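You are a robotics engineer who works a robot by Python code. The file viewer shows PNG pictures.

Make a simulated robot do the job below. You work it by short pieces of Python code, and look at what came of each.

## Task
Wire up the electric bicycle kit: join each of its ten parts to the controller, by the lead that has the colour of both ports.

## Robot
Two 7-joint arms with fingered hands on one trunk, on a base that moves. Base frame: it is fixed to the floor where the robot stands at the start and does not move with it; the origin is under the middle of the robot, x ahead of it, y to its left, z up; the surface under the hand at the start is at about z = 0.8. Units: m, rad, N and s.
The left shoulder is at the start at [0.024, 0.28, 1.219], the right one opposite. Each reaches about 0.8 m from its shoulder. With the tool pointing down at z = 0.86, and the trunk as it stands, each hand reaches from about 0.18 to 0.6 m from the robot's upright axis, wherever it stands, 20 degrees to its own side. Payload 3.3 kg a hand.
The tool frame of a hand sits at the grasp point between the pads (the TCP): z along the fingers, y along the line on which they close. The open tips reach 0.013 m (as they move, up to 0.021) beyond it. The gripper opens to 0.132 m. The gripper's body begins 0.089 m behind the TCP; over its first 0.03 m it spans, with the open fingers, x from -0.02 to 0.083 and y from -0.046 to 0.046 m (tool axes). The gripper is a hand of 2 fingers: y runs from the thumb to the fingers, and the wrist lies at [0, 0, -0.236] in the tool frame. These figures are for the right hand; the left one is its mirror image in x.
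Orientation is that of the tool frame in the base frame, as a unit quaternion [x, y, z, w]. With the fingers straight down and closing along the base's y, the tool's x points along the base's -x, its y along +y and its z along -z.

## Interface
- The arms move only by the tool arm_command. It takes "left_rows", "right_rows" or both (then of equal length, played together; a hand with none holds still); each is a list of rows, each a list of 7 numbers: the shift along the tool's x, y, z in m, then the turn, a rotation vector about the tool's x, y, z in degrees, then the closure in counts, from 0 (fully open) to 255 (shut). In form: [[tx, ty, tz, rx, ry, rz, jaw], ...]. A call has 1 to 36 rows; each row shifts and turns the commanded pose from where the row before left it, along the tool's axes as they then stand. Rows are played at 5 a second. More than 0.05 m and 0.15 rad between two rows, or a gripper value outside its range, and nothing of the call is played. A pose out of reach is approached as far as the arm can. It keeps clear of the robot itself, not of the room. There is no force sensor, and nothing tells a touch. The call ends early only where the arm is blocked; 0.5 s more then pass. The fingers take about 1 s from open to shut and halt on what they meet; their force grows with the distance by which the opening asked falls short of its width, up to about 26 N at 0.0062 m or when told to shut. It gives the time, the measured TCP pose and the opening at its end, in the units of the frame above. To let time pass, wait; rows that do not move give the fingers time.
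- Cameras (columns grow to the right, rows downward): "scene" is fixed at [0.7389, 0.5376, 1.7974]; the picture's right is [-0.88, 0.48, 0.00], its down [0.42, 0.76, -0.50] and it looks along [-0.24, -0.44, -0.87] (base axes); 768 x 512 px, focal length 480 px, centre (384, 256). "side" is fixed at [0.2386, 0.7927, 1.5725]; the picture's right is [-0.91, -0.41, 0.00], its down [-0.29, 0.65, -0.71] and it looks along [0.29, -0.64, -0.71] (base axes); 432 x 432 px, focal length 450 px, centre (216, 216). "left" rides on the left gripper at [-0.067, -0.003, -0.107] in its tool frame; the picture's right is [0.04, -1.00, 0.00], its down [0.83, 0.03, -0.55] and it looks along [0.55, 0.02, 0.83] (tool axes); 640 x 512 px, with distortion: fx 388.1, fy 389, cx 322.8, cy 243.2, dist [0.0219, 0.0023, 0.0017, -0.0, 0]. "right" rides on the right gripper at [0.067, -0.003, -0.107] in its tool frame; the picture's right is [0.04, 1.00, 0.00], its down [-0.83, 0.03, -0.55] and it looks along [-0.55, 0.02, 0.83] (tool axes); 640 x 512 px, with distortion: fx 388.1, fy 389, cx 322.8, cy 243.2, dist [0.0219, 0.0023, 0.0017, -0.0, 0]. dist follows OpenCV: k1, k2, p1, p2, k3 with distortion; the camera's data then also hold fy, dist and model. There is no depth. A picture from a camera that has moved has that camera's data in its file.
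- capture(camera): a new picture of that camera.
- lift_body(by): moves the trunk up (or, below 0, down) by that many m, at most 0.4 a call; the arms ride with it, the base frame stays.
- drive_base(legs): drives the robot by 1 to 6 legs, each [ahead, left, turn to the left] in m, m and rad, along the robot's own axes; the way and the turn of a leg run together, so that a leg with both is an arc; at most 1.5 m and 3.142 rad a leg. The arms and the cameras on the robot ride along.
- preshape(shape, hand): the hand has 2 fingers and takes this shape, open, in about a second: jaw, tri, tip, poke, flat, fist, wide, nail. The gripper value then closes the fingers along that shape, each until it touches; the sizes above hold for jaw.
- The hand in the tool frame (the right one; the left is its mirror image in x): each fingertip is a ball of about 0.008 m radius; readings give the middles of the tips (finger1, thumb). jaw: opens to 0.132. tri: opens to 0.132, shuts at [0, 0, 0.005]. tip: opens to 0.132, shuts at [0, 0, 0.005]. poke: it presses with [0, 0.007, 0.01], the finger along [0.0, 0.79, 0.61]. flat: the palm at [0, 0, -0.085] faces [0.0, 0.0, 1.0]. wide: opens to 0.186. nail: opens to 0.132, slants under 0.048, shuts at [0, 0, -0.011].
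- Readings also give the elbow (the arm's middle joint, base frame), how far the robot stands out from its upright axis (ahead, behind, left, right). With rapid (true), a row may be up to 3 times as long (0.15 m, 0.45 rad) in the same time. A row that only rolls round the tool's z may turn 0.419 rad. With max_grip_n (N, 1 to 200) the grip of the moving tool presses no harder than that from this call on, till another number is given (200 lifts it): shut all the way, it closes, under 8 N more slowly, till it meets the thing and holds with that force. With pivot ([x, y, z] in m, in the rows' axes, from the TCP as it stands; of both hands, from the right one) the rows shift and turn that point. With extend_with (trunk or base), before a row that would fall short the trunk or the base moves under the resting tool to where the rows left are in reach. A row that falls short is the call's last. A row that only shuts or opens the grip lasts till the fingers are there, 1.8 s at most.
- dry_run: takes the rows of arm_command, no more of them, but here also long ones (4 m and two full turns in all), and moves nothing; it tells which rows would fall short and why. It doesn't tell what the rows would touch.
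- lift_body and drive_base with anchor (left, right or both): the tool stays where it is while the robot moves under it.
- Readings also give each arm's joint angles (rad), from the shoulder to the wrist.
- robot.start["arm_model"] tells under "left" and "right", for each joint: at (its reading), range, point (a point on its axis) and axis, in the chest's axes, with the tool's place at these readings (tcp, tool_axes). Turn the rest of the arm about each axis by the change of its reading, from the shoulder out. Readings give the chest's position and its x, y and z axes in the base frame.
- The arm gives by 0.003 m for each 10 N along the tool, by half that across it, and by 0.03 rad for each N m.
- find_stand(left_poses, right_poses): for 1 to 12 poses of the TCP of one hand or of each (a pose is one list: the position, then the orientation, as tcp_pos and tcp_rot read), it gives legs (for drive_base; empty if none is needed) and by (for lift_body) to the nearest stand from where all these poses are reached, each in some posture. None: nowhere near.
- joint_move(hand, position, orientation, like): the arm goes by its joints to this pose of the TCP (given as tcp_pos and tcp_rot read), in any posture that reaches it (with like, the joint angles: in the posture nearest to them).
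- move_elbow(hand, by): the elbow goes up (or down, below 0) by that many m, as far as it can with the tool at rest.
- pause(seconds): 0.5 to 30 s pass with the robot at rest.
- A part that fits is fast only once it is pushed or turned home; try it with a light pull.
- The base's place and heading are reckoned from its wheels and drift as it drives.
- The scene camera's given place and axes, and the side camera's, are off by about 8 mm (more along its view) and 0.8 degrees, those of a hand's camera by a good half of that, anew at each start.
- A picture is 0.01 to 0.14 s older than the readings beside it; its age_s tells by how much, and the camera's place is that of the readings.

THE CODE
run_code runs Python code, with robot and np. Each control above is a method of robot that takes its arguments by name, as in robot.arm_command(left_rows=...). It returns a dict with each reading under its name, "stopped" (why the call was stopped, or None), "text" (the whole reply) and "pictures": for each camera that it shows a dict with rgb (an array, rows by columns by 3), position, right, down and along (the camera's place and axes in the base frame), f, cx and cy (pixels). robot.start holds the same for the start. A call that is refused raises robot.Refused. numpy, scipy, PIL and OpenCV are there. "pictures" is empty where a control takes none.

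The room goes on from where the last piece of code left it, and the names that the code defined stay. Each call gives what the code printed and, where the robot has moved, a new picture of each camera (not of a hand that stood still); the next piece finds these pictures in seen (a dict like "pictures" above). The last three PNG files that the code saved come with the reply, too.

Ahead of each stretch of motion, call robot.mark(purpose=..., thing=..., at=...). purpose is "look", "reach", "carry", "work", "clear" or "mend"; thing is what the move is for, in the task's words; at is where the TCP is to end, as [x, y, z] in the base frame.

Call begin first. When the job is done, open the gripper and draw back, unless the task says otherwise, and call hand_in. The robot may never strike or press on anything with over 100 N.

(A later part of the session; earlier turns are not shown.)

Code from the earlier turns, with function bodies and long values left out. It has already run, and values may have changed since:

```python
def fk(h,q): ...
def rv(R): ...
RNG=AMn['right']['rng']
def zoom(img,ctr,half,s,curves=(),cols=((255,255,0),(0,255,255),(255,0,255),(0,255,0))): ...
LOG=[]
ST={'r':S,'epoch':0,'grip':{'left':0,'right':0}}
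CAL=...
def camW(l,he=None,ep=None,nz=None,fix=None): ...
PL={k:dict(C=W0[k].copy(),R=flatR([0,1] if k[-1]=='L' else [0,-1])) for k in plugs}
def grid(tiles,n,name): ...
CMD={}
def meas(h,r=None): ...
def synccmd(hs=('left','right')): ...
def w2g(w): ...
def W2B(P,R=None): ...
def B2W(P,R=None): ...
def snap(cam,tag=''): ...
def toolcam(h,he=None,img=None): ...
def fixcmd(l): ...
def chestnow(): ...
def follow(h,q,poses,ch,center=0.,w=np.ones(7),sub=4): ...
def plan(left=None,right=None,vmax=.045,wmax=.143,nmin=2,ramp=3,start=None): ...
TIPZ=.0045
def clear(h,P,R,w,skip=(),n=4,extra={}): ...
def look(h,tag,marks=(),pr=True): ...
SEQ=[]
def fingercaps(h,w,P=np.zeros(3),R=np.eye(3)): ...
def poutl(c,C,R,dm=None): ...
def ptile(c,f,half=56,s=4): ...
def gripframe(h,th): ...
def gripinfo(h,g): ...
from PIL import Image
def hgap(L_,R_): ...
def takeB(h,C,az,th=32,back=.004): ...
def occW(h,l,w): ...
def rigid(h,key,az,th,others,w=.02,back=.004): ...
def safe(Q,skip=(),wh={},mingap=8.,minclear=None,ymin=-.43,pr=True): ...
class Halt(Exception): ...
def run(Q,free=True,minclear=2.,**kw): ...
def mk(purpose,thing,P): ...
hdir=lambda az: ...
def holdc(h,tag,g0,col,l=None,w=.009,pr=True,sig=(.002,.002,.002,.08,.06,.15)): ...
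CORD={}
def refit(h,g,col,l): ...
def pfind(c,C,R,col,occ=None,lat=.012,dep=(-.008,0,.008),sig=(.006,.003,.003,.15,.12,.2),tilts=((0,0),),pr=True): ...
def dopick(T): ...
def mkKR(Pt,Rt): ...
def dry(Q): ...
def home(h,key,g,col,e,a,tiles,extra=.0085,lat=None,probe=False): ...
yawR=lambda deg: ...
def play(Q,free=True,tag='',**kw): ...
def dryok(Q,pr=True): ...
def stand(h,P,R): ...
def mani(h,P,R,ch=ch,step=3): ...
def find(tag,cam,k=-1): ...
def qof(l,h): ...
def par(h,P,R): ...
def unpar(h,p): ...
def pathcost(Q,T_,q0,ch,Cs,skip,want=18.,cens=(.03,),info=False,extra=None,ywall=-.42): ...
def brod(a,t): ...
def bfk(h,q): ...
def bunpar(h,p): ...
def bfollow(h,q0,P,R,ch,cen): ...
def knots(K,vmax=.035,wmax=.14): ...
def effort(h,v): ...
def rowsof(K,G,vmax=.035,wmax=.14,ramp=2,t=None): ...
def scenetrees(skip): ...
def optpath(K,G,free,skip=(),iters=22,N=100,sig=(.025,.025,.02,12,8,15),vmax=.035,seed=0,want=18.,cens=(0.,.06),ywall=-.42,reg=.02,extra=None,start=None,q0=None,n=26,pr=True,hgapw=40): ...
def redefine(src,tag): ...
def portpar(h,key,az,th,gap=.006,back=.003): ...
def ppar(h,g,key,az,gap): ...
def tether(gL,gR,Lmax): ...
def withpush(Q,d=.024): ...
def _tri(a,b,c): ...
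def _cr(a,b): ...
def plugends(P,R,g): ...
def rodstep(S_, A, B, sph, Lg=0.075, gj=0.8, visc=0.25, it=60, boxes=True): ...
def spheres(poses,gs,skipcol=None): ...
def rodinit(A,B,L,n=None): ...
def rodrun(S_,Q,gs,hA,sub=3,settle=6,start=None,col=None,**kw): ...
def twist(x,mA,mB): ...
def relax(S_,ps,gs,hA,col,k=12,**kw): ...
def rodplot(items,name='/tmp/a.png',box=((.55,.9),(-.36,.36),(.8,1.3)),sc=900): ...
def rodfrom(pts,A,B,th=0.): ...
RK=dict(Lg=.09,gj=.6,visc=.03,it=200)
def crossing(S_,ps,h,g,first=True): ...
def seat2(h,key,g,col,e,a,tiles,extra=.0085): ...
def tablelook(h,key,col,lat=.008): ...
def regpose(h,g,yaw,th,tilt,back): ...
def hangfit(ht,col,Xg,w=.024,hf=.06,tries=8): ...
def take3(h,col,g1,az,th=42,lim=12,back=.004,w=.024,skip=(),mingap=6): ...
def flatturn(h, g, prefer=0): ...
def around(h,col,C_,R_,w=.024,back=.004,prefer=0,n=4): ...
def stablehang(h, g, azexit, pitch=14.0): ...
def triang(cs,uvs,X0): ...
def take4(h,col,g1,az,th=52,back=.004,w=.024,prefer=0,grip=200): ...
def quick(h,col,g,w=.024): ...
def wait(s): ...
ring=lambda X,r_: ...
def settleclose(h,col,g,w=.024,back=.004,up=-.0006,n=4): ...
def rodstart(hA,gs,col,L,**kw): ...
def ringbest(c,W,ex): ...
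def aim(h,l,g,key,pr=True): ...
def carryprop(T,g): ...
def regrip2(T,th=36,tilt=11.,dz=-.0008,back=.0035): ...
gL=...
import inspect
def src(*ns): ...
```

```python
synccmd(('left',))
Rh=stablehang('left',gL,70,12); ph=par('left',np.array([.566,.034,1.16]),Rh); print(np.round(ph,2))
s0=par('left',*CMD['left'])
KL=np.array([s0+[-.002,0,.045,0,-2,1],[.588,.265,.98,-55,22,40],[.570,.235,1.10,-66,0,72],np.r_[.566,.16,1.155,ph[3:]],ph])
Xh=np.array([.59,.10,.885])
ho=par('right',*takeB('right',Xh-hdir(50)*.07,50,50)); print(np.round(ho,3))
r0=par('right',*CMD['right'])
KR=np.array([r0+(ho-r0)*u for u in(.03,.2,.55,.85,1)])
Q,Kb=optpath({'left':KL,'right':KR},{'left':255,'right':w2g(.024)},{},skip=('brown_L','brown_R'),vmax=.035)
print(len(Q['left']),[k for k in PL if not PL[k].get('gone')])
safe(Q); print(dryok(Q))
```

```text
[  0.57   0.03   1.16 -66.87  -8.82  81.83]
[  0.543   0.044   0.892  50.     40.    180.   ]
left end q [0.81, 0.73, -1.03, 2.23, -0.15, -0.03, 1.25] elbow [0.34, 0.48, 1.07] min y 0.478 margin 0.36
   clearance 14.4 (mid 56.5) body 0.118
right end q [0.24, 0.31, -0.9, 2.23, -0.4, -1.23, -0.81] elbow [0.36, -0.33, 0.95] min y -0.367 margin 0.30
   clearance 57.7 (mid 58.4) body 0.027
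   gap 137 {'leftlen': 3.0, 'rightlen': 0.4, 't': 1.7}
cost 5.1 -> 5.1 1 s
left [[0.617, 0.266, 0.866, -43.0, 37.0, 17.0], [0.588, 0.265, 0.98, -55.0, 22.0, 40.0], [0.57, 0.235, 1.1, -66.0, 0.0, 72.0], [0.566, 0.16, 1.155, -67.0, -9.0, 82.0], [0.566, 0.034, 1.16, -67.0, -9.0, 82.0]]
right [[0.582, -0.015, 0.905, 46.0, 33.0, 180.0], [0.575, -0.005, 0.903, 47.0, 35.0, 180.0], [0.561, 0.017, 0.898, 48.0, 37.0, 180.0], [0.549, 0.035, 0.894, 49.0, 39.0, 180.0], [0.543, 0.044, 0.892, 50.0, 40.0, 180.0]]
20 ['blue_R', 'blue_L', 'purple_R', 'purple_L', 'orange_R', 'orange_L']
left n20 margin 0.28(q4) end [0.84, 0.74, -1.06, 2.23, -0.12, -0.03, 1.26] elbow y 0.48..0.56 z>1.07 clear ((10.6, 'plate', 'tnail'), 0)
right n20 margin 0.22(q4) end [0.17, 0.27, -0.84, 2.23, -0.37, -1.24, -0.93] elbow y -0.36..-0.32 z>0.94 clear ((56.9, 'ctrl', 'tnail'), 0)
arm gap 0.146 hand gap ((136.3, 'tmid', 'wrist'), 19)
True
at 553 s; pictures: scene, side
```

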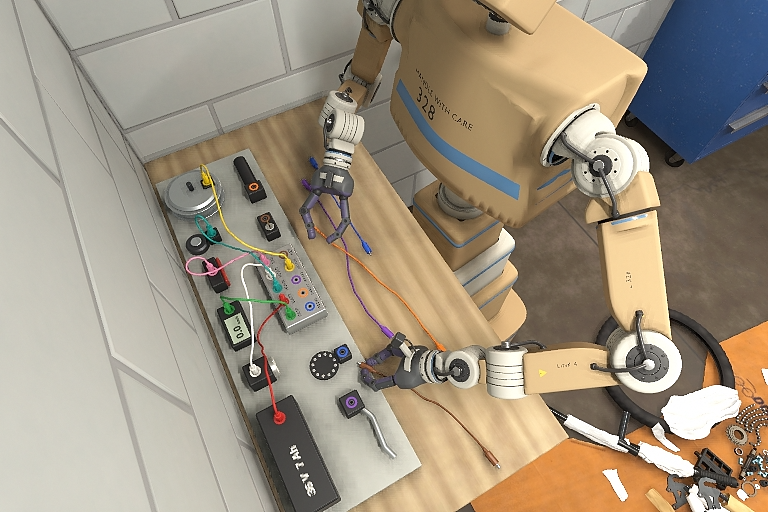

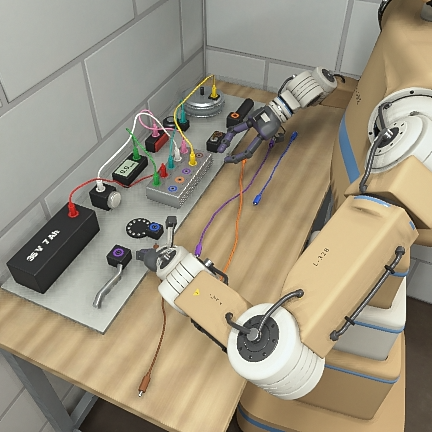

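```python
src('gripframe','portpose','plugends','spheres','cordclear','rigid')
Fr=gripframe('right',50); gRn=dict(C=np.array([0,0,TIPZ])+Fr@[0,0,.004],R=Fr)
pL=ppar('left',gL,'c_brown',-6,.006); pR=ppar('right',gRn,'p_brown',43,.006); print(np.round(pL,3),np.round(pR,3))
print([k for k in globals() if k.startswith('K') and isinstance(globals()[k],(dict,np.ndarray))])
```

```text
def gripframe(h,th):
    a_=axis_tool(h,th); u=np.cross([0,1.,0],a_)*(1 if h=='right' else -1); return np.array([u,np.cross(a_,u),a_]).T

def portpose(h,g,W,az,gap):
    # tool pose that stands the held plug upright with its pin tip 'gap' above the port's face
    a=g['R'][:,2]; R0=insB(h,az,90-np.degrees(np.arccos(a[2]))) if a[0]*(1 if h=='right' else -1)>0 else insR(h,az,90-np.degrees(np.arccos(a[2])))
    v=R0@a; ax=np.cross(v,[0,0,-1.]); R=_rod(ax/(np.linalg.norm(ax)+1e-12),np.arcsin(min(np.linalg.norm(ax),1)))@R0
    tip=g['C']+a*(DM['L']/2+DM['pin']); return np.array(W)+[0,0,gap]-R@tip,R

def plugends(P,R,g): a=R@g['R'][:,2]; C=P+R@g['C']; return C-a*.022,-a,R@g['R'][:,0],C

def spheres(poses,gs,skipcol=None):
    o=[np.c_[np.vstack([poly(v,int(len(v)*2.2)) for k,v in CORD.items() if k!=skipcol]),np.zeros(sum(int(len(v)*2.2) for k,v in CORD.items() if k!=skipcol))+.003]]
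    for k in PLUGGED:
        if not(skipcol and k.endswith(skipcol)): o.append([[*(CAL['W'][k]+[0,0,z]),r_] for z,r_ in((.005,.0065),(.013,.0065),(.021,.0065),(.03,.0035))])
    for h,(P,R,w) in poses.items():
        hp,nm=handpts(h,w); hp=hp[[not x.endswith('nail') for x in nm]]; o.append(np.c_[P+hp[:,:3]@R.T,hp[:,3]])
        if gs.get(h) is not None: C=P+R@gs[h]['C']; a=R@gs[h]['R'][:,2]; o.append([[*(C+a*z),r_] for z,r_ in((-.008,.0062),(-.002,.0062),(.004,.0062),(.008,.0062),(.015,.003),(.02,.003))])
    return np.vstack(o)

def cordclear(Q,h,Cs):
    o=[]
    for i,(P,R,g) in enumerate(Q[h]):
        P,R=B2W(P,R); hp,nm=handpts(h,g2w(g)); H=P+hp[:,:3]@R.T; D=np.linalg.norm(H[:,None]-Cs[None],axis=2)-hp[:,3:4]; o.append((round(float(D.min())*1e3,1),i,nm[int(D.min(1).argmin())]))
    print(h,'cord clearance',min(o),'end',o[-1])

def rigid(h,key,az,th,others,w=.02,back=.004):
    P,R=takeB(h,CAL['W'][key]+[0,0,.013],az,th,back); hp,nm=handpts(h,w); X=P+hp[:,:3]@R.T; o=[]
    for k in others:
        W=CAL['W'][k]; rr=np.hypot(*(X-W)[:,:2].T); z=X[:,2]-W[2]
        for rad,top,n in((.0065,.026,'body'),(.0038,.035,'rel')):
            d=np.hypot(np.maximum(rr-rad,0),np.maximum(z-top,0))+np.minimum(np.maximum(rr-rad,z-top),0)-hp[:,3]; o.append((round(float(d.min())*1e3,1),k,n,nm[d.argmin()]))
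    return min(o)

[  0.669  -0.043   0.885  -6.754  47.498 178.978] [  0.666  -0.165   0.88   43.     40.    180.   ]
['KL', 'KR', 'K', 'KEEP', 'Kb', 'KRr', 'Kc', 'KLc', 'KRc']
at 553 s; pictures: none, as the robot has not moved
```

```python
def simfrom(st,hA,gs,col,L):
    old={h:CMD[h] for h in CMD}
    try:
        for h in st: CMD[h]=unpar(h,st[h])
        return rodstart(hA,gs,col,L)
    finally:
        CMD.update(old)
tk_=par('right',*takeB('right',Xh,50,50)); st={'left':ph,'right':tk_}; gs={'left':gL,'right':gRn}
Sb=simfrom(st,'left',gs,'brown',.285)
KL2=np.array([[.560,.03,1.12,-62,0,100],[.565,.01,1.07,-45,22,140],[.60,-.01,1.00,-22,42,185],[.655,-.038,.935,-9,47,185],pL+[0,0,.012,0,0,0],pL])
KR2=np.array([[.615,.07,.93,48,38,180],[.655,-.01,.955,46,36,180],[.665,-.11,.95,44,38,180],[.666,-.16,.915,43,40,180],pR+[0,0,.012,0,0,0],pR])
q0={'left':np.array([0.84, 0.74, -1.06, 2.23, -0.12, -0.03, 1.26]),'right':np.array([0.3, 0.27, -0.84, 2.1, -0.37, -1.2, -0.93])}
g_=ST['grip']['right']; ST['grip']['right']=255.
Q2,Kb2=optpath({'left':KL2,'right':KR2},{'left':255,'right':255},{'left':[0,1,2,3],'right':[0,1,2,3]},start=st,q0=q0,extra=tether(gL,gRn,.21),iters=14,reg=.1)
ST['grip']['right']=g_
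```

```text
left end q [0.8, -0.21, -1.21, 1.37, -0.3, -1.42, -0.23] elbow [0.41, 0.22, 1.03] min y 0.220 margin 0.05
   clearance 0.5 (mid 21.2) body 0.074
right end q [0.18, 0.79, -0.31, 2.09, -0.87, -0.58, -0.45] elbow [0.36, -0.47, 1.02] min y -0.468 margin 0.38
   clearance 7.3 (mid 19.8) body 0.060
   gap 44 {'leftlen': 3.2, 'leftlim': 4.1, 'rightlen': 2.4, 'rightlim': 0.4, 'rightelb': 4.9, 't': 2.4}
cost 581.1 -> 22.1 13 s
left [[0.557, 0.017, 1.12, -69.0, -1.0, 82.0], [0.571, 0.014, 1.056, -62.0, 24.0, 140.0], [0.623, 0.007, 0.983, -49.0, 32.0, 186.0], [0.67, -0.037, 0.957, -28.0, 27.0, 189.0], [0.669, -0.043, 0.897, -7.0, 47.0, 179.0], [0.669, -0.043, 0.885, -7.0, 47.0, 179.0]]
right [[0.617, 0.079, 0.925, 71.0, 28.0, 173.0], [0.663, -0.044, 0.946, 59.0, 21.0, 164.0], [0.69, -0.079, 0.936, 43.0, 25.0, 178.0], [0.695, -0.13, 0.897, 33.0, 38.0, 170.0], [0.666, -0.165, 0.892, 43.0, 40.0, 180.0], [0.666, -0.165, 0.88, 43.0, 40.0, 180.0]]
at 553 s; pictures: none, as the robot has not moved
```

```python
def selfmotion(h,p,q0,step=.08,n=40):
    # walk the null space both ways from the posture reached from q0
    P,R=unpar(h,p); ch=chestnow(); cp,cR=ch
    q=follow(h,q0,[(P,R)]*6,ch)[-1,:7]; out=[]
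    for sgn in(1,-1):
        x=q.copy(); prev=None; o=[]
        for i in range(n):
            p_,T,pts,ax=fk(h,x); J=np.r_[np.cross(ax,p_-pts).T,.25*ax.T]; nl=np.linalg.svd(J)[2][-1]
            if prev is None: nl=nl*np.sign(nl[1])*sgn
            elif nl@prev<0: nl=-nl
            prev=nl; x=x+nl*step
            for k in range(3):
                p_,T,pts,ax=fk(h,x); J=np.r_[np.cross(ax,p_-pts).T,.25*ax.T]; e=np.r_[cR.T@(P-cp)-p_,.25*rv(cR.T@R@T.T)]; x=x+np.linalg.pinv(J)@e
            m=np.minimum(x-RNG[:,0],RNG[:,1]-x).min()
            if m<0: break
            o.append(np.r_[x,m,cp+cR@pts[3]])
        out=o[::-1] if sgn==1 else out+o
    return np.array(out)
for az,th in((43,50),(43,42),(30,50),(15,50),(0,50),(-15,50)):
    p=portpar('right','p_brown',az,th); M_=selfmotion('right',p,[0.18, 0.79, -0.31, 2.09, -0.87, -0.58, -0.45])
    print(az,th,'clear',clear('right',*takeB('right',CAL['W']['p_brown']+[0,0,.013],az,th),.02,n=2),'hgap',hgap((*B2W(*unpar('left',pL)),.02),(*B2W(*unpar('right',p)),.02)))
    for r_ in M_[::4]: print('    ',np.round(r_[:7],2).tolist(),'m %.2f'%r_[7],np.round(r_[8:],3).tolist())
```

```text
43 50 clear [(3.6, 'key', 'fnail'), (7.9, 'keyblk', 'fnail')] hgap (51.9, 'fmid', 'fknuck')
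     [1.7, 0.95, -2.55, 2.11, 0.21, -0.49, -0.06] m 0.02 [0.482, -0.477, 1.216]
     [1.56, 1.04, -2.31, 2.12, 0.08, -0.49, -0.11] m 0.25 [0.465, -0.492, 1.195]
     [1.39, 1.1, -2.07, 2.12, -0.03, -0.49, -0.15] m 0.40 [0.451, -0.501, 1.175]
     [1.21, 1.13, -1.83, 2.11, -0.13, -0.49, -0.18] m 0.40 [0.438, -0.507, 1.157]
     [1.03, 1.14, -1.59, 2.11, -0.22, -0.49, -0.22] m 0.40 [0.427, -0.51, 1.14]
     [0.84, 1.13, -1.35, 2.11, -0.31, -0.5, -0.25] m 0.40 [0.415, -0.511, 1.123]
     [0.66, 1.11, -1.11, 2.11, -0.4, -0.51, -0.28] m 0.40 [0.404, -0.509, 1.104]
     [0.49, 1.06, -0.87, 2.11, -0.51, -0.52, -0.32] m 0.41 [0.391, -0.504, 1.083]
     [0.34, 0.97, -0.63, 2.1, -0.63, -0.54, -0.37] m 0.41 [0.378, -0.495, 1.058]
     [0.22, 0.86, -0.41, 2.09, -0.78, -0.56, -0.42] m 0.42 [0.364, -0.478, 1.03]
     [0.14, 0.67, -0.16, 2.08, -1.0, -0.61, -0.5] m 0.43 [0.349, -0.445, 0.994]
     [0.12, 0.51, 0.02, 2.06, -1.19, -0.66, -0.56] m 0.27 [0.341, -0.41, 0.969]
     [0.13, 0.34, 0.18, 2.05, -1.39, -0.72, -0.62] m 0.08 [0.34, -0.369, 0.951]
43 42 clear [(4.1, 'key', 'fnail'), (7.3, 'keyblk', 'fnail')] hgap (50.4, 'fmid', 'fknuck')
     [1.83, 0.86, -2.52, 2.11, -0.08, -0.48, 0.2] m 0.04 [0.498, -0.457, 1.245]
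     [1.69, 0.96, -2.3, 2.11, -0.22, -0.48, 0.15] m 0.27 [0.484, -0.475, 1.219]
     [1.53, 1.02, -2.06, 2.11, -0.34, -0.49, 0.11] m 0.41 [0.472, -0.486, 1.196]
     [1.36, 1.06, -1.82, 2.1, -0.45, -0.5, 0.07] m 0.41 [0.462, -0.492, 1.174]
     [1.18, 1.07, -1.58, 2.1, -0.55, -0.51, 0.03] m 0.41 [0.452, -0.495, 1.153]
     [1.0, 1.06, -1.34, 2.1, -0.65, -0.52, -0.01] m 0.42 [0.442, -0.496, 1.132]
     [0.82, 1.03, -1.1, 2.09, -0.75, -0.54, -0.04] m 0.42 [0.433, -0.493, 1.11]
     [0.66, 0.98, -0.86, 2.08, -0.87, -0.56, -0.09] m 0.43 [0.422, -0.487, 1.085]
     [0.52, 0.89, -0.63, 2.08, -1.0, -0.59, -0.13] m 0.44 [0.412, -0.475, 1.058]
     [0.39, 0.74, -0.36, 2.06, -1.2, -0.65, -0.2] m 0.26 [0.399, -0.449, 1.022]
     [0.33, 0.59, -0.16, 2.04, -1.38, -0.7, -0.25] m 0.08 [0.392, -0.419, 0.995]
30 50 clear [(0.6, 'key', 'fnail'), (7.9, 'keyblk', 'fnail')] hgap (44.4, 'fmid', 'fmid')
     [1.66, 0.85, -2.55, 2.2, 0.27, -0.83, 0.09] m 0.02 [0.501, -0.454, 1.21]
     [1.52, 0.95, -2.32, 2.2, 0.15, -0.83, 0.03] m 0.25 [0.483, -0.474, 1.186]
     [1.35, 1.02, -2.08, 2.2, 0.04, -0.83, -0.02] m 0.31 [0.466, -0.486, 1.164]
     [1.17, 1.05, -1.84, 2.2, -0.05, -0.83, -0.07] m 0.31 [0.45, -0.493, 1.144]
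     [0.98, 1.07, -1.6, 2.2, -0.14, -0.83, -0.11] m 0.31 [0.436, -0.497, 1.124]
     [0.8, 1.06, -1.36, 2.2, -0.22, -0.83, -0.15] m 0.32 [0.422, -0.498, 1.105]
     [0.61, 1.03, -1.12, 2.2, -0.31, -0.84, -0.2] m 0.32 [0.407, -0.497, 1.084]
     [0.44, 0.98, -0.88, 2.19, -0.41, -0.84, -0.24] m 0.32 [0.39, -0.491, 1.061]
     [0.29, 0.89, -0.65, 2.19, -0.53, -0.85, -0.3] m 0.32 [0.372, -0.48, 1.035]
     [0.17, 0.77, -0.43, 2.19, -0.67, -0.87, -0.37] m 0.33 [0.353, -0.46, 1.007]
     [0.07, 0.57, -0.19, 2.18, -0.87, -0.9, -0.47] m 0.33 [0.33, -0.422, 0.973]
     [0.04, 0.39, -0.01, 2.17, -1.04, -0.94, -0.55] m 0.34 [0.317, -0.382, 0.95]
     [0.04, 0.21, 0.16, 2.16, -1.22, -0.98, -0.63] m 0.25 [0.311, -0.336, 0.936]
     [0.07, 0.03, 0.33, 2.15, -1.4, -1.02, -0.7] m 0.06 [0.312, -0.288, 0.93]
15 50 clear [(-1.7, 'key', 'fdist'), (7.9, 'keyblk', 'fnail')] hgap (30.7, 'fmid', 'fmid')
     [1.75, 0.54, -2.56, 2.23, -0.17, -1.19, 0.9] m 0.00 [0.544, -0.376, 1.236]
     [1.63, 0.68, -2.4, 2.23, -0.17, -1.19, 0.69] m 0.17 [0.529, -0.41, 1.208]
     [1.48, 0.79, -2.21, 2.23, -0.15, -1.2, 0.51] m 0.28 [0.512, -0.435, 1.178]
     [1.31, 0.86, -2.02, 2.23, -0.14, -1.2, 0.34] m 0.28 [0.493, -0.452, 1.151]
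     [1.13, 0.91, -1.81, 2.23, -0.12, -1.2, 0.18] m 0.28 [0.474, -0.463, 1.125]
     [0.95, 0.93, -1.6, 2.23, -0.1, -1.2, 0.03] m 0.28 [0.455, -0.469, 1.1]
     [0.76, 0.92, -1.39, 2.23, -0.07, -1.21, -0.12] m 0.28 [0.435, -0.471, 1.076]
     [0.57, 0.89, -1.18, 2.23, -0.05, -1.21, -0.28] m 0.28 [0.413, -0.469, 1.052]
     [0.4, 0.83, -0.99, 2.23, -0.02, -1.21, -0.45] m 0.28 [0.39, -0.461, 1.027]
     [0.24, 0.75, -0.8, 2.23, 0.02, -1.21, -0.63] m 0.28 [0.364, -0.448, 1.001]
     [0.09, 0.59, -0.6, 2.23, 0.06, -1.21, -0.9] m 0.28 [0.329, -0.419, 0.971]
     [-0.01, 0.44, -0.47, 2.23, 0.1, -1.2, -1.12] m 0.28 [0.302, -0.387, 0.95]
     [-0.08, 0.28, -0.35, 2.23, 0.13, -1.2, -1.35] m 0.28 [0.277, -0.346, 0.935]
     [-0.13, 0.1, -0.24, 2.23, 0.15, -1.2, -1.59] m 0.28 [0.257, -0.3, 0.928]
     [-0.15, -0.09, -0.13, 2.23, 0.17, -1.19, -1.82] m 0.28 [0.244, -0.249, 0.929]
     [-0.16, -0.28, -0.02, 2.23, 0.18, -1.19, -2.05] m 0.12 [0.237, -0.197, 0.939]
0 50 clear [(-6.4, 'key', 'fdist'), (7.9, 'keyblk', 'fnail')] hgap (19.5, 'fmid', 'fmid')
-15 50 clear [(-8.9, 'key', 'fdist'), (7.9, 'keyblk', 'fnail')] hgap (1.4, 'wrist', 'wrist')
     [0.47, 0.4, -0.83, 2.05, -0.87, -1.85, 0.47] m 0.16 [0.42, -0.35, 0.979]
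     [0.55, 0.47, -0.99, 2.07, -0.63, -1.83, 0.39] m 0.18 [0.434, -0.366, 0.995]
     [0.64, 0.53, -1.16, 2.08, -0.39, -1.81, 0.3] m 0.19 [0.449, -0.377, 1.011]
     [0.74, 0.56, -1.33, 2.08, -0.16, -1.81, 0.22] m 0.20 [0.464, -0.383, 1.028]
     [0.85, 0.58, -1.5, 2.08, 0.07, -1.81, 0.13] m 0.20 [0.478, -0.384, 1.045]
     [0.95, 0.57, -1.68, 2.08, 0.3, -1.81, 0.05] m 0.20 [0.493, -0.381, 1.062]
     [1.06, 0.55, -1.85, 2.07, 0.53, -1.82, -0.04] m 0.19 [0.507, -0.373, 1.079]
     [1.16, 0.5, -2.02, 2.06, 0.76, -1.84, -0.12] m 0.17 [0.521, -0.36, 1.096]
     [1.25, 0.43, -2.19, 2.04, 1.0, -1.86, -0.2] m 0.14 [0.533, -0.342, 1.112]
     [1.33, 0.35, -2.35, 2.02, 1.23, -1.9, -0.28] m 0.11 [0.544, -0.32, 1.128]
at 553 s; pictures: none, as the robot has not moved
```

```python
def simQ(st,Kb,G={'left':255,'right':255},vmax=.035):
    K={h:np.vstack([st[h],Kb[h]]) for h in Kb}; G={h:np.full(len(K[h]),255.) for h in K}; return rowsof(K,G,vmax,t=knots(K,vmax))
old={h:CMD[h] for h in CMD}
for h in st: CMD[h]=unpar(h,st[h])
try:
    Qs=simQ(st,Kb2); H=rodrun(Sb,Qs,gs,'left',col='brown',**RK)
finally: CMD.update(old)
n=len(H); print(n)
rodplot([(H[i][0],H[i][1],None) for i in (0,n//3,2*n//3,n-1)],box=((.48,.8),(-.28,.2),(.8,1.2)),sc=800)
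print(crossing(*H[-1],'left',gL,True),crossing(*H[-1],'right',gRn,False))
```

```text
28
[] [(17, 100)]
at 553 s; pictures: a.png
```

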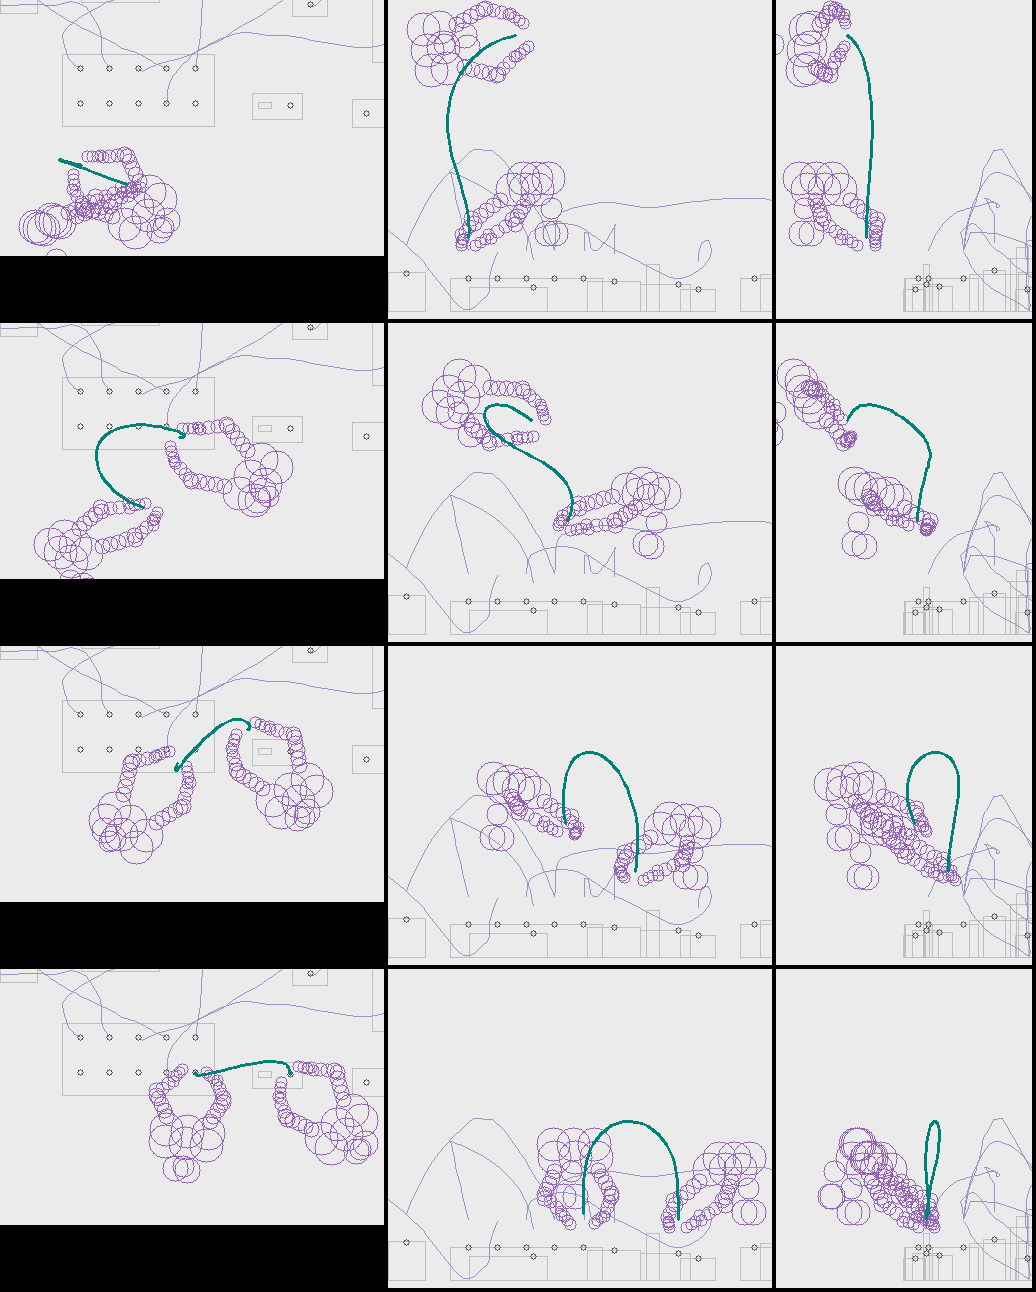

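```python
Q,Kb=optpath({'left':KL,'right':KR},{'left':255,'right':w2g(.024)},{},skip=('brown_L','brown_R'),vmax=.03,pr=False)
print(len(Q['left']))
mk('carry','brown lead',ph[:3]); r=play(Q,max_grip_n=20)
wait(1.5)
SEQ.clear(); gL2=holdc('left','lifted',gL,'brown')
g1,X=hangfit('right','brown',np.array([.59,.10,.885])); print(np.round(g1['C'],4),np.round(g1['R'][:,2],2),g1['good'])
c=camW(LOG[-1]); SEQ.append(ptile(c,g1,(36,60),3)); grid(SEQ,2,'/tmp/a.png')
```

```text
21
left meas-cmd mm [ 1.1 -3.5 -4.8] mrad [ 6.5 13.  -3.6] w 0.0126 q [0.88, 0.74, -1.13, 2.23, -0.08, -0.05, 1.27]
right meas-cmd mm [-2.7 -1.2 -2.8] mrad [ 2.3 -7.1  4.3] w 0.0234 q [0.09, 0.25, -0.84, 2.25, -0.16, -1.23, -1.19]
lifted    up -1.0 side 0.6 along 2.5 theta 43.2 yaw 4.0 roll 3.6 (70/121) col 1.00 w 0.0126
brown hangs at [0.593 0.091 0.885] score 13.3 views 2
brown hangs at [0.592 0.088 0.885] score 13.2 views 2
brown hangs at [0.591 0.086 0.885] score 13.3 views 2
brown C [0.5929 0.0868 0.8847] axis [-0.01 -0.03 -1.  ] 98/134 col 0.93
[0.5929 0.0868 0.8847] [-0.01 -0.03 -1.  ] 98
at 568 s; pictures: scene, right, left, side, a.png
```

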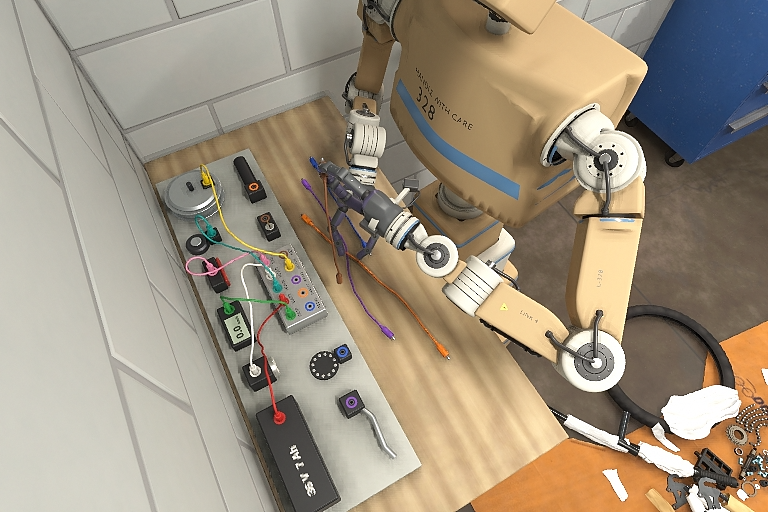

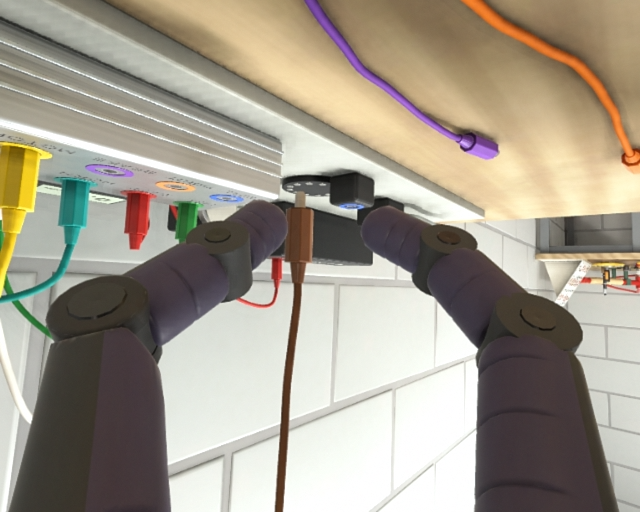

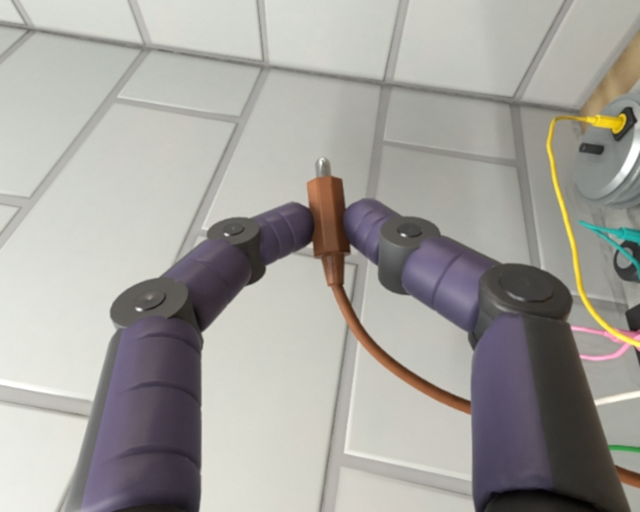

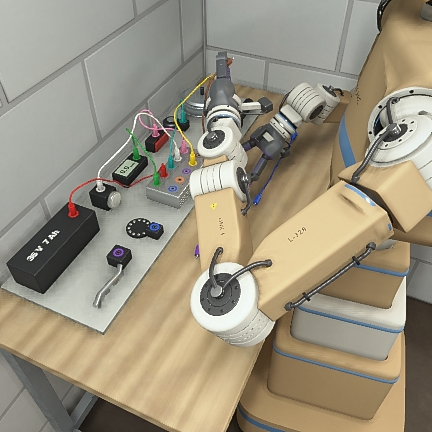

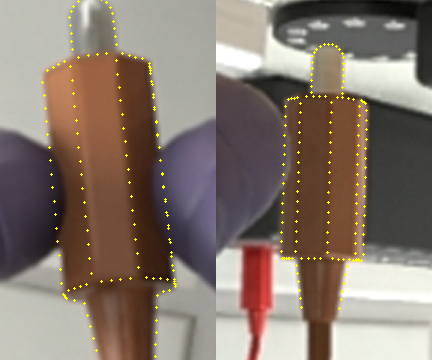

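```python
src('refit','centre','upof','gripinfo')
l=look('left','v',pr=False); k=refit('left',gL2,'brown',l); print(gripinfo('left',k)); print(ST['r']['left_fingertips'])
for az in(35,40,45,50,55,60,65):
    Pa,Ra=takeB('right',g1['C'],az,50); print(az,np.round(np.degrees(flatturn('right',dict(C=Ra.T@(g1['C']-Pa),R=Ra.T@g1['R'])))),clear('right',Pa,Ra,.024,n=1))
```

```text
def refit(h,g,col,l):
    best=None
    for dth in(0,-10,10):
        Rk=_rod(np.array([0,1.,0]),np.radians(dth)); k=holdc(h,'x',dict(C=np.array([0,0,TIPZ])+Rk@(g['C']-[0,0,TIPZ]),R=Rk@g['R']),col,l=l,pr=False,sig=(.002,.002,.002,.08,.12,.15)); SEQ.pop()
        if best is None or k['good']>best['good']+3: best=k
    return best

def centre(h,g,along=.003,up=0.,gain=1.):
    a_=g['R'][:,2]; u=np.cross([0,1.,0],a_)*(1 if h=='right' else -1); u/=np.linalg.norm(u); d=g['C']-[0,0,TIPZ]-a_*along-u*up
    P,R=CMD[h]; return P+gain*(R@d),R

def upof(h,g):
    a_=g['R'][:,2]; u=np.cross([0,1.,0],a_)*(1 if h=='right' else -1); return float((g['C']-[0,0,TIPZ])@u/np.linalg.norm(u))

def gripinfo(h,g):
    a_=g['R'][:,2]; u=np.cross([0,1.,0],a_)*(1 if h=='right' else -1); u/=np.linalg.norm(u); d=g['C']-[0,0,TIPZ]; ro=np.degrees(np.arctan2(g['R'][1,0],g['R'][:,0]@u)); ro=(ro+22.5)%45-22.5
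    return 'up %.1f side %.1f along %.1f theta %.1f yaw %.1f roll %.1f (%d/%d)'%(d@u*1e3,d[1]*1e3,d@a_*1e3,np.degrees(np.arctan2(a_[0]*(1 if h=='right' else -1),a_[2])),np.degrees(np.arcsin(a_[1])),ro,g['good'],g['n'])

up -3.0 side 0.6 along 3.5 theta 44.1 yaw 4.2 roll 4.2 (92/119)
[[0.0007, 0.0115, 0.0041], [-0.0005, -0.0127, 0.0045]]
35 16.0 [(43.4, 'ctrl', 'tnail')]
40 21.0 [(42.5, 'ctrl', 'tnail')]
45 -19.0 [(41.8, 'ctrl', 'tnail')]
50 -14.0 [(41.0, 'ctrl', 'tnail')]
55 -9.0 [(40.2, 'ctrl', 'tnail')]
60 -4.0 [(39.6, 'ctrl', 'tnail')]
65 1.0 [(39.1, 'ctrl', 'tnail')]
at 571 s; pictures: none, as the robot has not moved
```

```python
ims=[gL['l']['c']['rgb'],gL2['l']['c']['rgb'],l['c']['rgb']]
grid([zoom(im,(327,225),(50,75),5,[poutl(k['tc'],k['C'],k['R'])[::3]]) for im in ims],3,'/tmp/a.png')
```

```text
at 571 s; pictures: a.png
```

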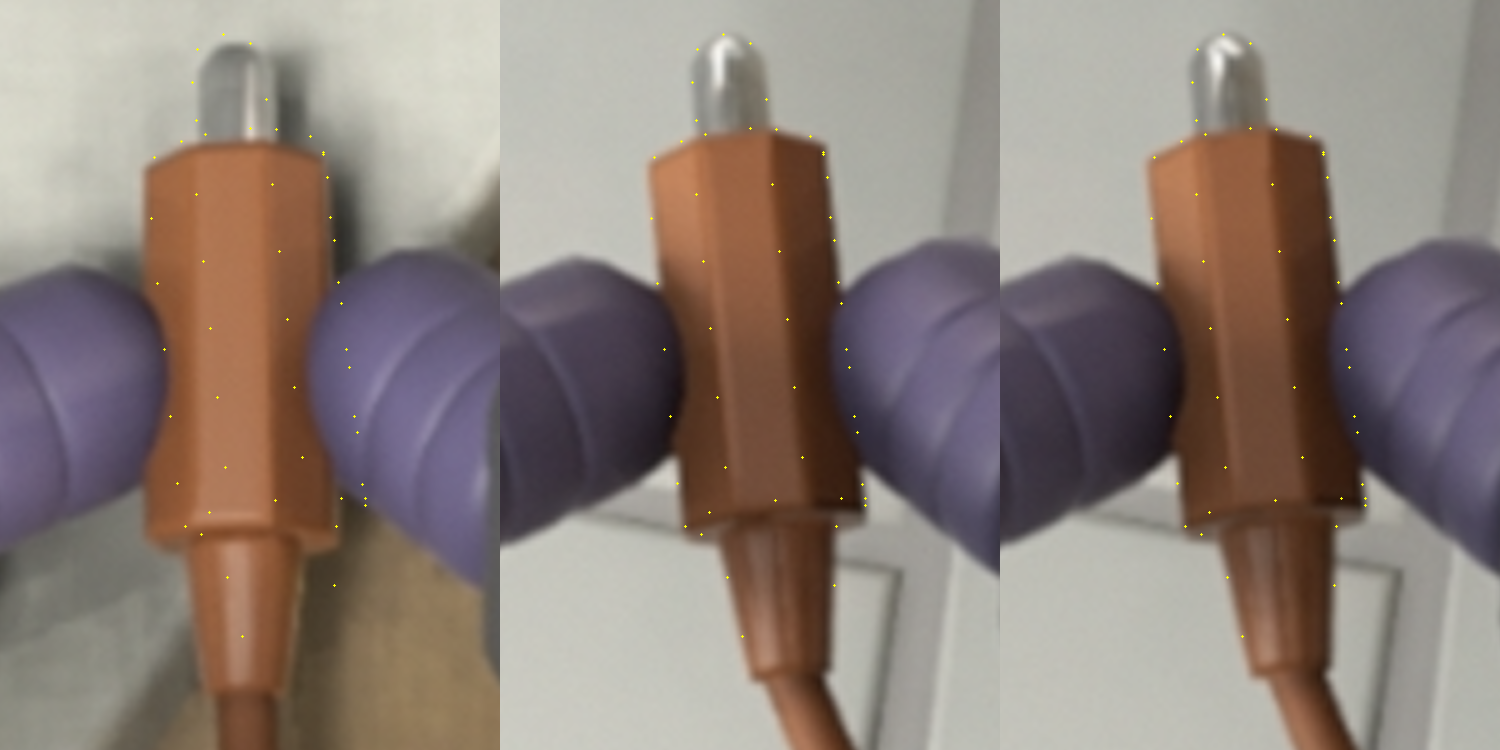

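```python
gL=gL2
def goaround(h,col,g1,az,th=50,back=.004,w=.024,prefer=0):
    l=look(h,'dangle',pr=False); fixcmd(l); Pa,Ra=W2B(*takeB(h,g1['C'],az,th,back)); d=hdir(az); P,R=CMD[h]; gc=w2g(w); keys=[(Pa,Ra,gc)]
    if (Pa-P)@d>.03: keys=[(Pa-d*.022,Ra,gc)]+keys
    Q=plan(**{h:keys},vmax=.016,ramp=1)
    if not dryok(Q): raise Halt('dry')
    mk('reach',col+' lead',Pa); run(Q,free=False,pr=False); SEQ.clear(); C,Rp=W2B(g1['C'],g1['R'])
    q=snap(h,'around'); tc=toolcam(h,img=q['c']['rgb']); g=pfind(tc,Ra.T@(C-Pa),Ra.T@Rp,col,occ=fingercaps(h,w),lat=.007,dep=(-.008,-.004,0,.004,.008),pr=False); g=holdc(h,'around',g,col,l=q,w=w)
    print('flatturn',np.degrees(flatturn(h,g))); return g
g1b=quick  # (name kept free)
del g1b
l=look('right','v',pr=False); c=camW(l); g1=pfind(c,g1['C'],g1['R'],'brown',occ=occW('right',l,.024),lat=.005,dep=(-.003,0,.003),sig=(.0025,.003,.003,.08,.12,.2))
gR=goaround('right','brown',g1,61); grid(SEQ,1,'/tmp/a.png')
```

```text
brown C [0.5918 0.0858 0.8842] axis [ 0.04  0.02 -1.  ] 91/133 col 0.95
right vis-cmd mm [-1.4 -1.4  1.5] mrad [ 3.2 -5.5  2. ]
right meas-cmd mm [-0.   1.3 -1.5] mrad [-2.   3.4  2.8] w 0.0234 q [0.37, 0.11, -0.59, 1.94, -1.05, -1.01, -0.63]
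around    up 0.2 side -0.0 along 4.7 theta 48.2 yaw -1.0 roll 0.3 (89/129) col 1.00 w 0.0234
flatturn 0.30510601968456047
at 578 s; pictures: scene, right, side, a.png
```

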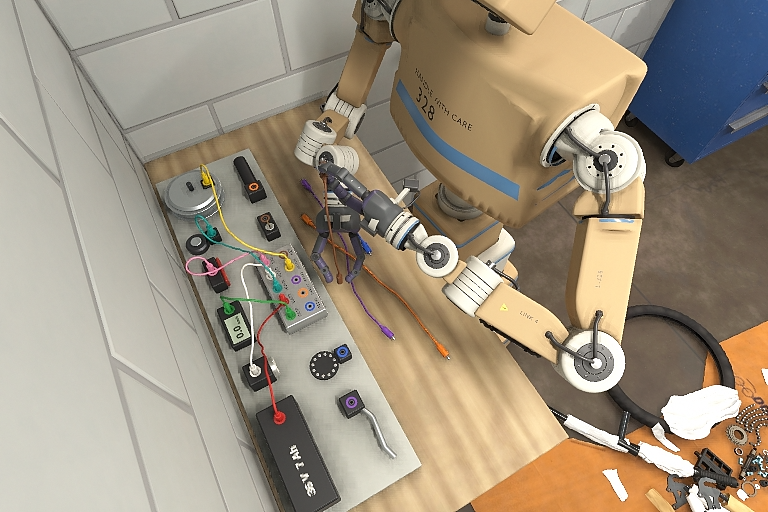

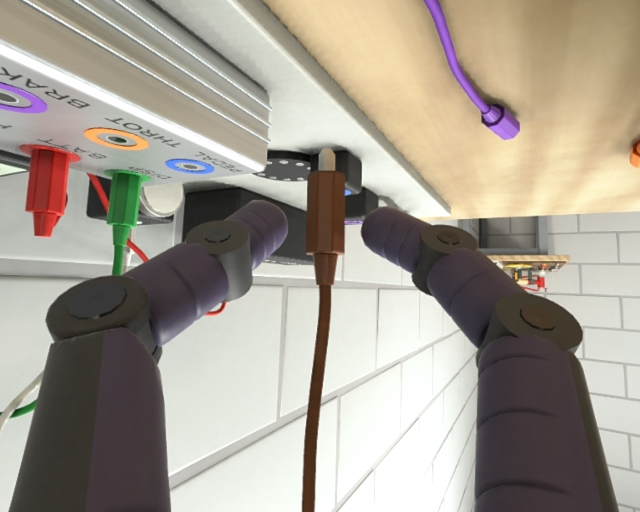

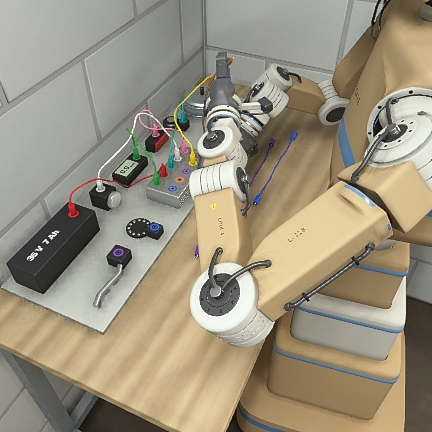

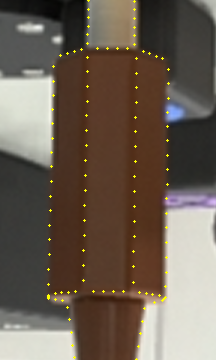

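```python
SEQ.clear(); gR=settleclose('right','brown',gR,back=.0045,up=-.0002); grid(SEQ,1,'/tmp/a.png')
```

```text
track up -0.3 side 0.0 along 5.0 theta 48.2 yaw -1.0 roll 0.1 (83/131)
right meas-cmd mm [-0.2  1.  -1.4] mrad [-2.   3.4  2.8] w 0.0116 q [0.37, 0.11, -0.59, 1.94, -1.05, -1.01, -0.63]
shut      up 1.0 side -0.9 along 4.2 theta 48.0 yaw -0.7 roll 1.0 (62/111) col 1.00 w 0.0116
at 584 s; pictures: scene, right, side, a.png
```

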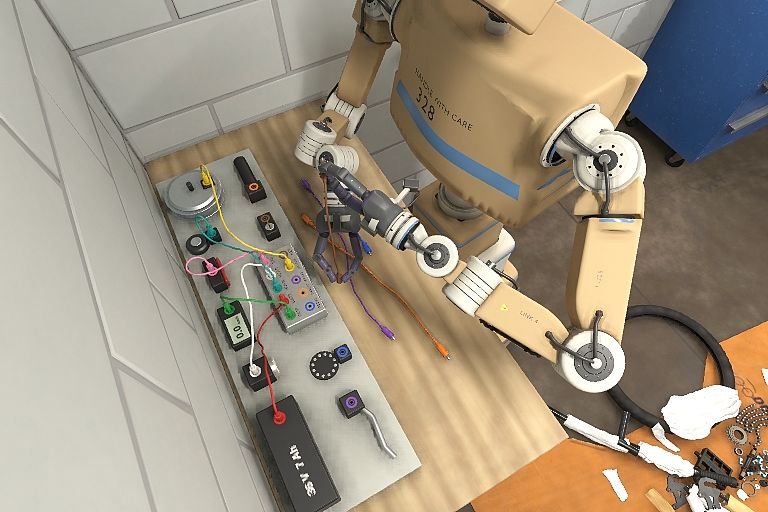

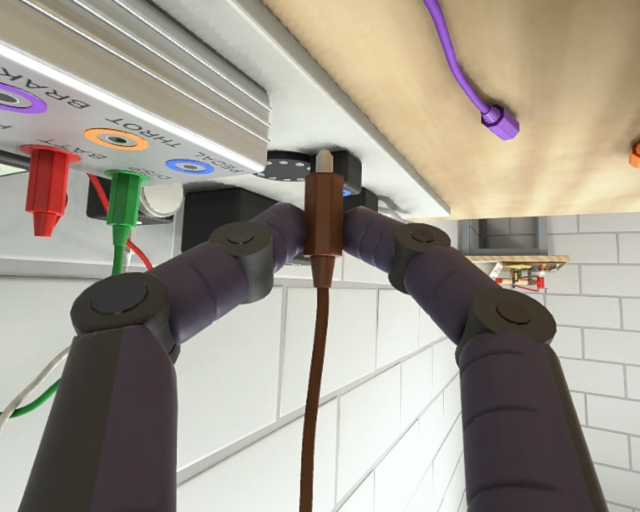

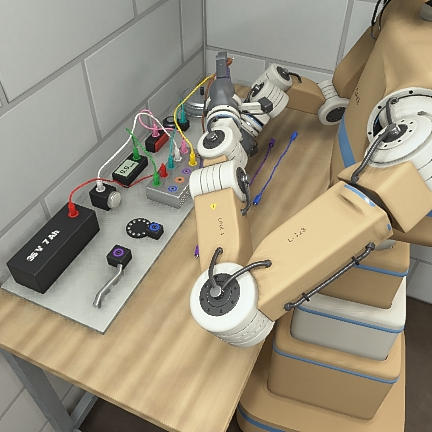

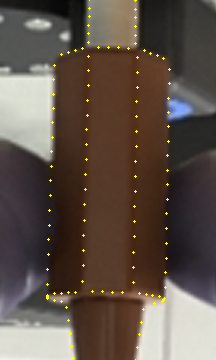

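```python
for az in(4,0,-4,-7,-10,-15,-20):
    p=ppar('left',gL,'c_brown',az,-.0097); M_=selfmotion('left',p,[0.8, -0.21, -1.21, 1.37, -0.3, -1.42, -0.23]); i=np.argmax(np.minimum(M_[:,7],(M_[:,1]+.24)*2))
    print(az,[rigid('left','c_brown',az,43,['c_yellow','c_pink'],w,.003)[:4:3] for w in(.012,.018,.022)],np.round(M_[i,:8],2).tolist(),'max q2 %.2f'%M_[:,1].max())
for az in(32,36,40,44): print(az,[clear('right',*takeB('right',CAL['W']['p_brown']+[0,0,.013],az,48),w,n=1) for w in(.012,.018,.022)])
print(np.round(CORD['yellow'][:12],3).tolist())
```

```text
4 [(4.1, 'tknuck'), (2.7, 'tdist'), (1.4, 'tdist')] [0.85, -0.35, -1.37, 1.16, -0.06, -1.51, -0.23, 0.06] max q2 -0.35
0 [(2.7, 'tknuck'), (1.2, 'tknuck'), (-0.1, 'tdist')] [0.84, -0.3, -1.36, 1.22, -0.1, -1.49, -0.26, 0.1] max q2 -0.30
-4 [(1.4, 'tknuck'), (-0.1, 'tknuck'), (-1.5, 'tdist')] [0.83, -0.26, -1.34, 1.28, -0.13, -1.46, -0.29, 0.14] max q2 -0.26
-7 [(0.6, 'tknuck'), (-1.1, 'tknuck'), (-2.5, 'tdist')] [0.82, -0.23, -1.32, 1.32, -0.16, -1.43, -0.32, 0.17] max q2 -0.23
-10 [(-0.1, 'tknuck'), (-2.2, 'tknuck'), (-3.7, 'tknuck')] [0.81, -0.2, -1.3, 1.35, -0.19, -1.4, -0.35, 0.2] max q2 -0.20
-15 [(-2.3, 'tknuck'), (-4.3, 'tknuck'), (-5.5, 'tknuck')] [0.8, -0.16, -1.25, 1.39, -0.3, -1.34, -0.35, 0.24] max q2 -0.16
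-20 [(-4.6, 'tlink'), (-6.4, 'tknuck'), (-7.3, 'tknuck')] [0.82, -0.13, -1.22, 1.42, -0.46, -1.27, -0.29, 0.27] max q2 -0.13
32 [[(3.4, 'key', 'fnail')], [(1.6, 'key', 'fnail')], [(-0.1, 'key', 'fnail')]]
36 [[(4.2, 'key', 'fnail')], [(2.0, 'key', 'fnail')], [(1.5, 'key', 'fnail')]]
40 [[(4.6, 'key', 'fnail')], [(3.0, 'key', 'fnail')], [(2.6, 'key', 'fnail')]]
44 [[(5.2, 'key', 'fnail')], [(4.3, 'key', 'fnail')], [(3.8, 'key', 'fnail')]]
[[0.671, -0.009, 0.887], [0.674, -0.009, 0.894], [0.677, -0.01, 0.901], [0.681, -0.01, 0.908], [0.686, -0.01, 0.915], [0.69, -0.01, 0.921], [0.696, -0.012, 0.927], [0.701, -0.015, 0.932], [0.707, -0.019, 0.935], [0.713, -0.023, 0.937], [0.719, -0.028, 0.939], [0.725, -0.034, 0.941]]
at 584 s; pictures: none, as the robot has not moved
```

```python
synccmd()
pL=ppar('left',gL,'c_brown',-6.5,.006); pR=ppar('right',gR,'p_brown',39,.006); print(np.round(pL,3),np.round(pR,3))
KL2=np.array([[0.557,0.022,1.12,-67,-1,92],[0.571,0.014,1.056,-58,24,140],[0.623,-0.003,0.99,-40,36,183],[0.66,-0.037,0.945,-18,42,185],pL+[0,0,.014,0,0,0],pL])
KR2=np.array([[0.617,0.06,0.925,62,34,178],[0.655,-0.03,0.946,54,32,175],[0.67,-0.10,0.94,44,35,180],[0.672,-0.15,0.915,39,40,180],pR+[0,0,.014,0,0,0],pR])
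Q2,Kb2=optpath({'left':KL2,'right':KR2},{'left':255,'right':255},{'left':[0,1,2,3],'right':[0,1,2,3]},extra=tether(gL,gR,.215),iters=24,reg=.15,cens=(0.,.03))
print(len(Q2['left'])); safe(Q2); print(dryok(withpush(Q2)))
```

```text
[  0.667  -0.044   0.886  -2.288  46.634 185.792] [  0.666  -0.163   0.88   39.615  42.023 179.081]
left end q [0.82, -0.24, -1.29, 1.35, -0.13, -1.48, -0.37] elbow [0.41, 0.21, 1.03] min y 0.212 margin -0.01
   clearance 4.7 (mid 19.5) body 0.071
right end q [0.17, 0.62, -0.14, 2.11, -1.11, -0.71, -0.38] elbow [0.36, -0.43, 0.99] min y -0.432 margin 0.28
   clearance 5.7 (mid 15.6) body 0.098
   gap 48 {'leftlen': 2.9, 'leftlim': 7.0, 'rightlen': 2.0, 'rightlim': 1.5, 'rightelb': 0.9, 't': 1.9}
cost 57.0 -> 18.1 15 s
left [[0.559, 0.021, 1.121, -70.0, -1.0, 95.0], [0.573, 0.016, 1.052, -60.0, 21.0, 140.0], [0.625, -0.002, 0.985, -43.0, 29.0, 182.0], [0.639, -0.022, 0.943, -27.0, 27.0, 190.0], [0.667, -0.044, 0.9, -2.0, 47.0, 186.0], [0.667, -0.044, 0.886, -2.0, 47.0, 186.0]]
right [[0.617, 0.053, 0.928, 65.0, 33.0, 176.0], [0.646, -0.032, 0.94, 56.0, 27.0, 176.0], [0.672, -0.095, 0.926, 34.0, 28.0, 181.0], [0.688, -0.125, 0.897, 28.0, 37.0, 181.0], [0.666, -0.163, 0.894, 40.0, 42.0, 179.0], [0.666, -0.163, 0.88, 40.0, 42.0, 179.0]]
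22
left n22 margin 0.16(q2) end [0.81, -0.24, -1.29, 1.35, -0.12, -1.48, -0.39] elbow y 0.21..0.48 z>1.03 clear ((8.5, 'c_yellow.cord', 'tknuck'), 21)
right n22 margin 0.30(q4) end [0.18, 0.66, -0.19, 2.11, -1.06, -0.7, -0.37] elbow y -0.44..-0.28 z>0.95 clear ((10.0, 'key', 'fnail'), 21)
arm gap 0.080 hand gap ((53.5, 'fmid', 'fmid'), 19)
UNSAFE ['right elbow at wall']
left hand would fall short: row 21 (row 21: the arm would meet the robot's body; short by 0.01 m and 0.07 rad; no clear posture reaches the last pose from here; it does with the base -0.071 m ahead and -0.071 to the left; it does with the tool turned by [-0.38
False
at 587 s; pictures: scene, side
```

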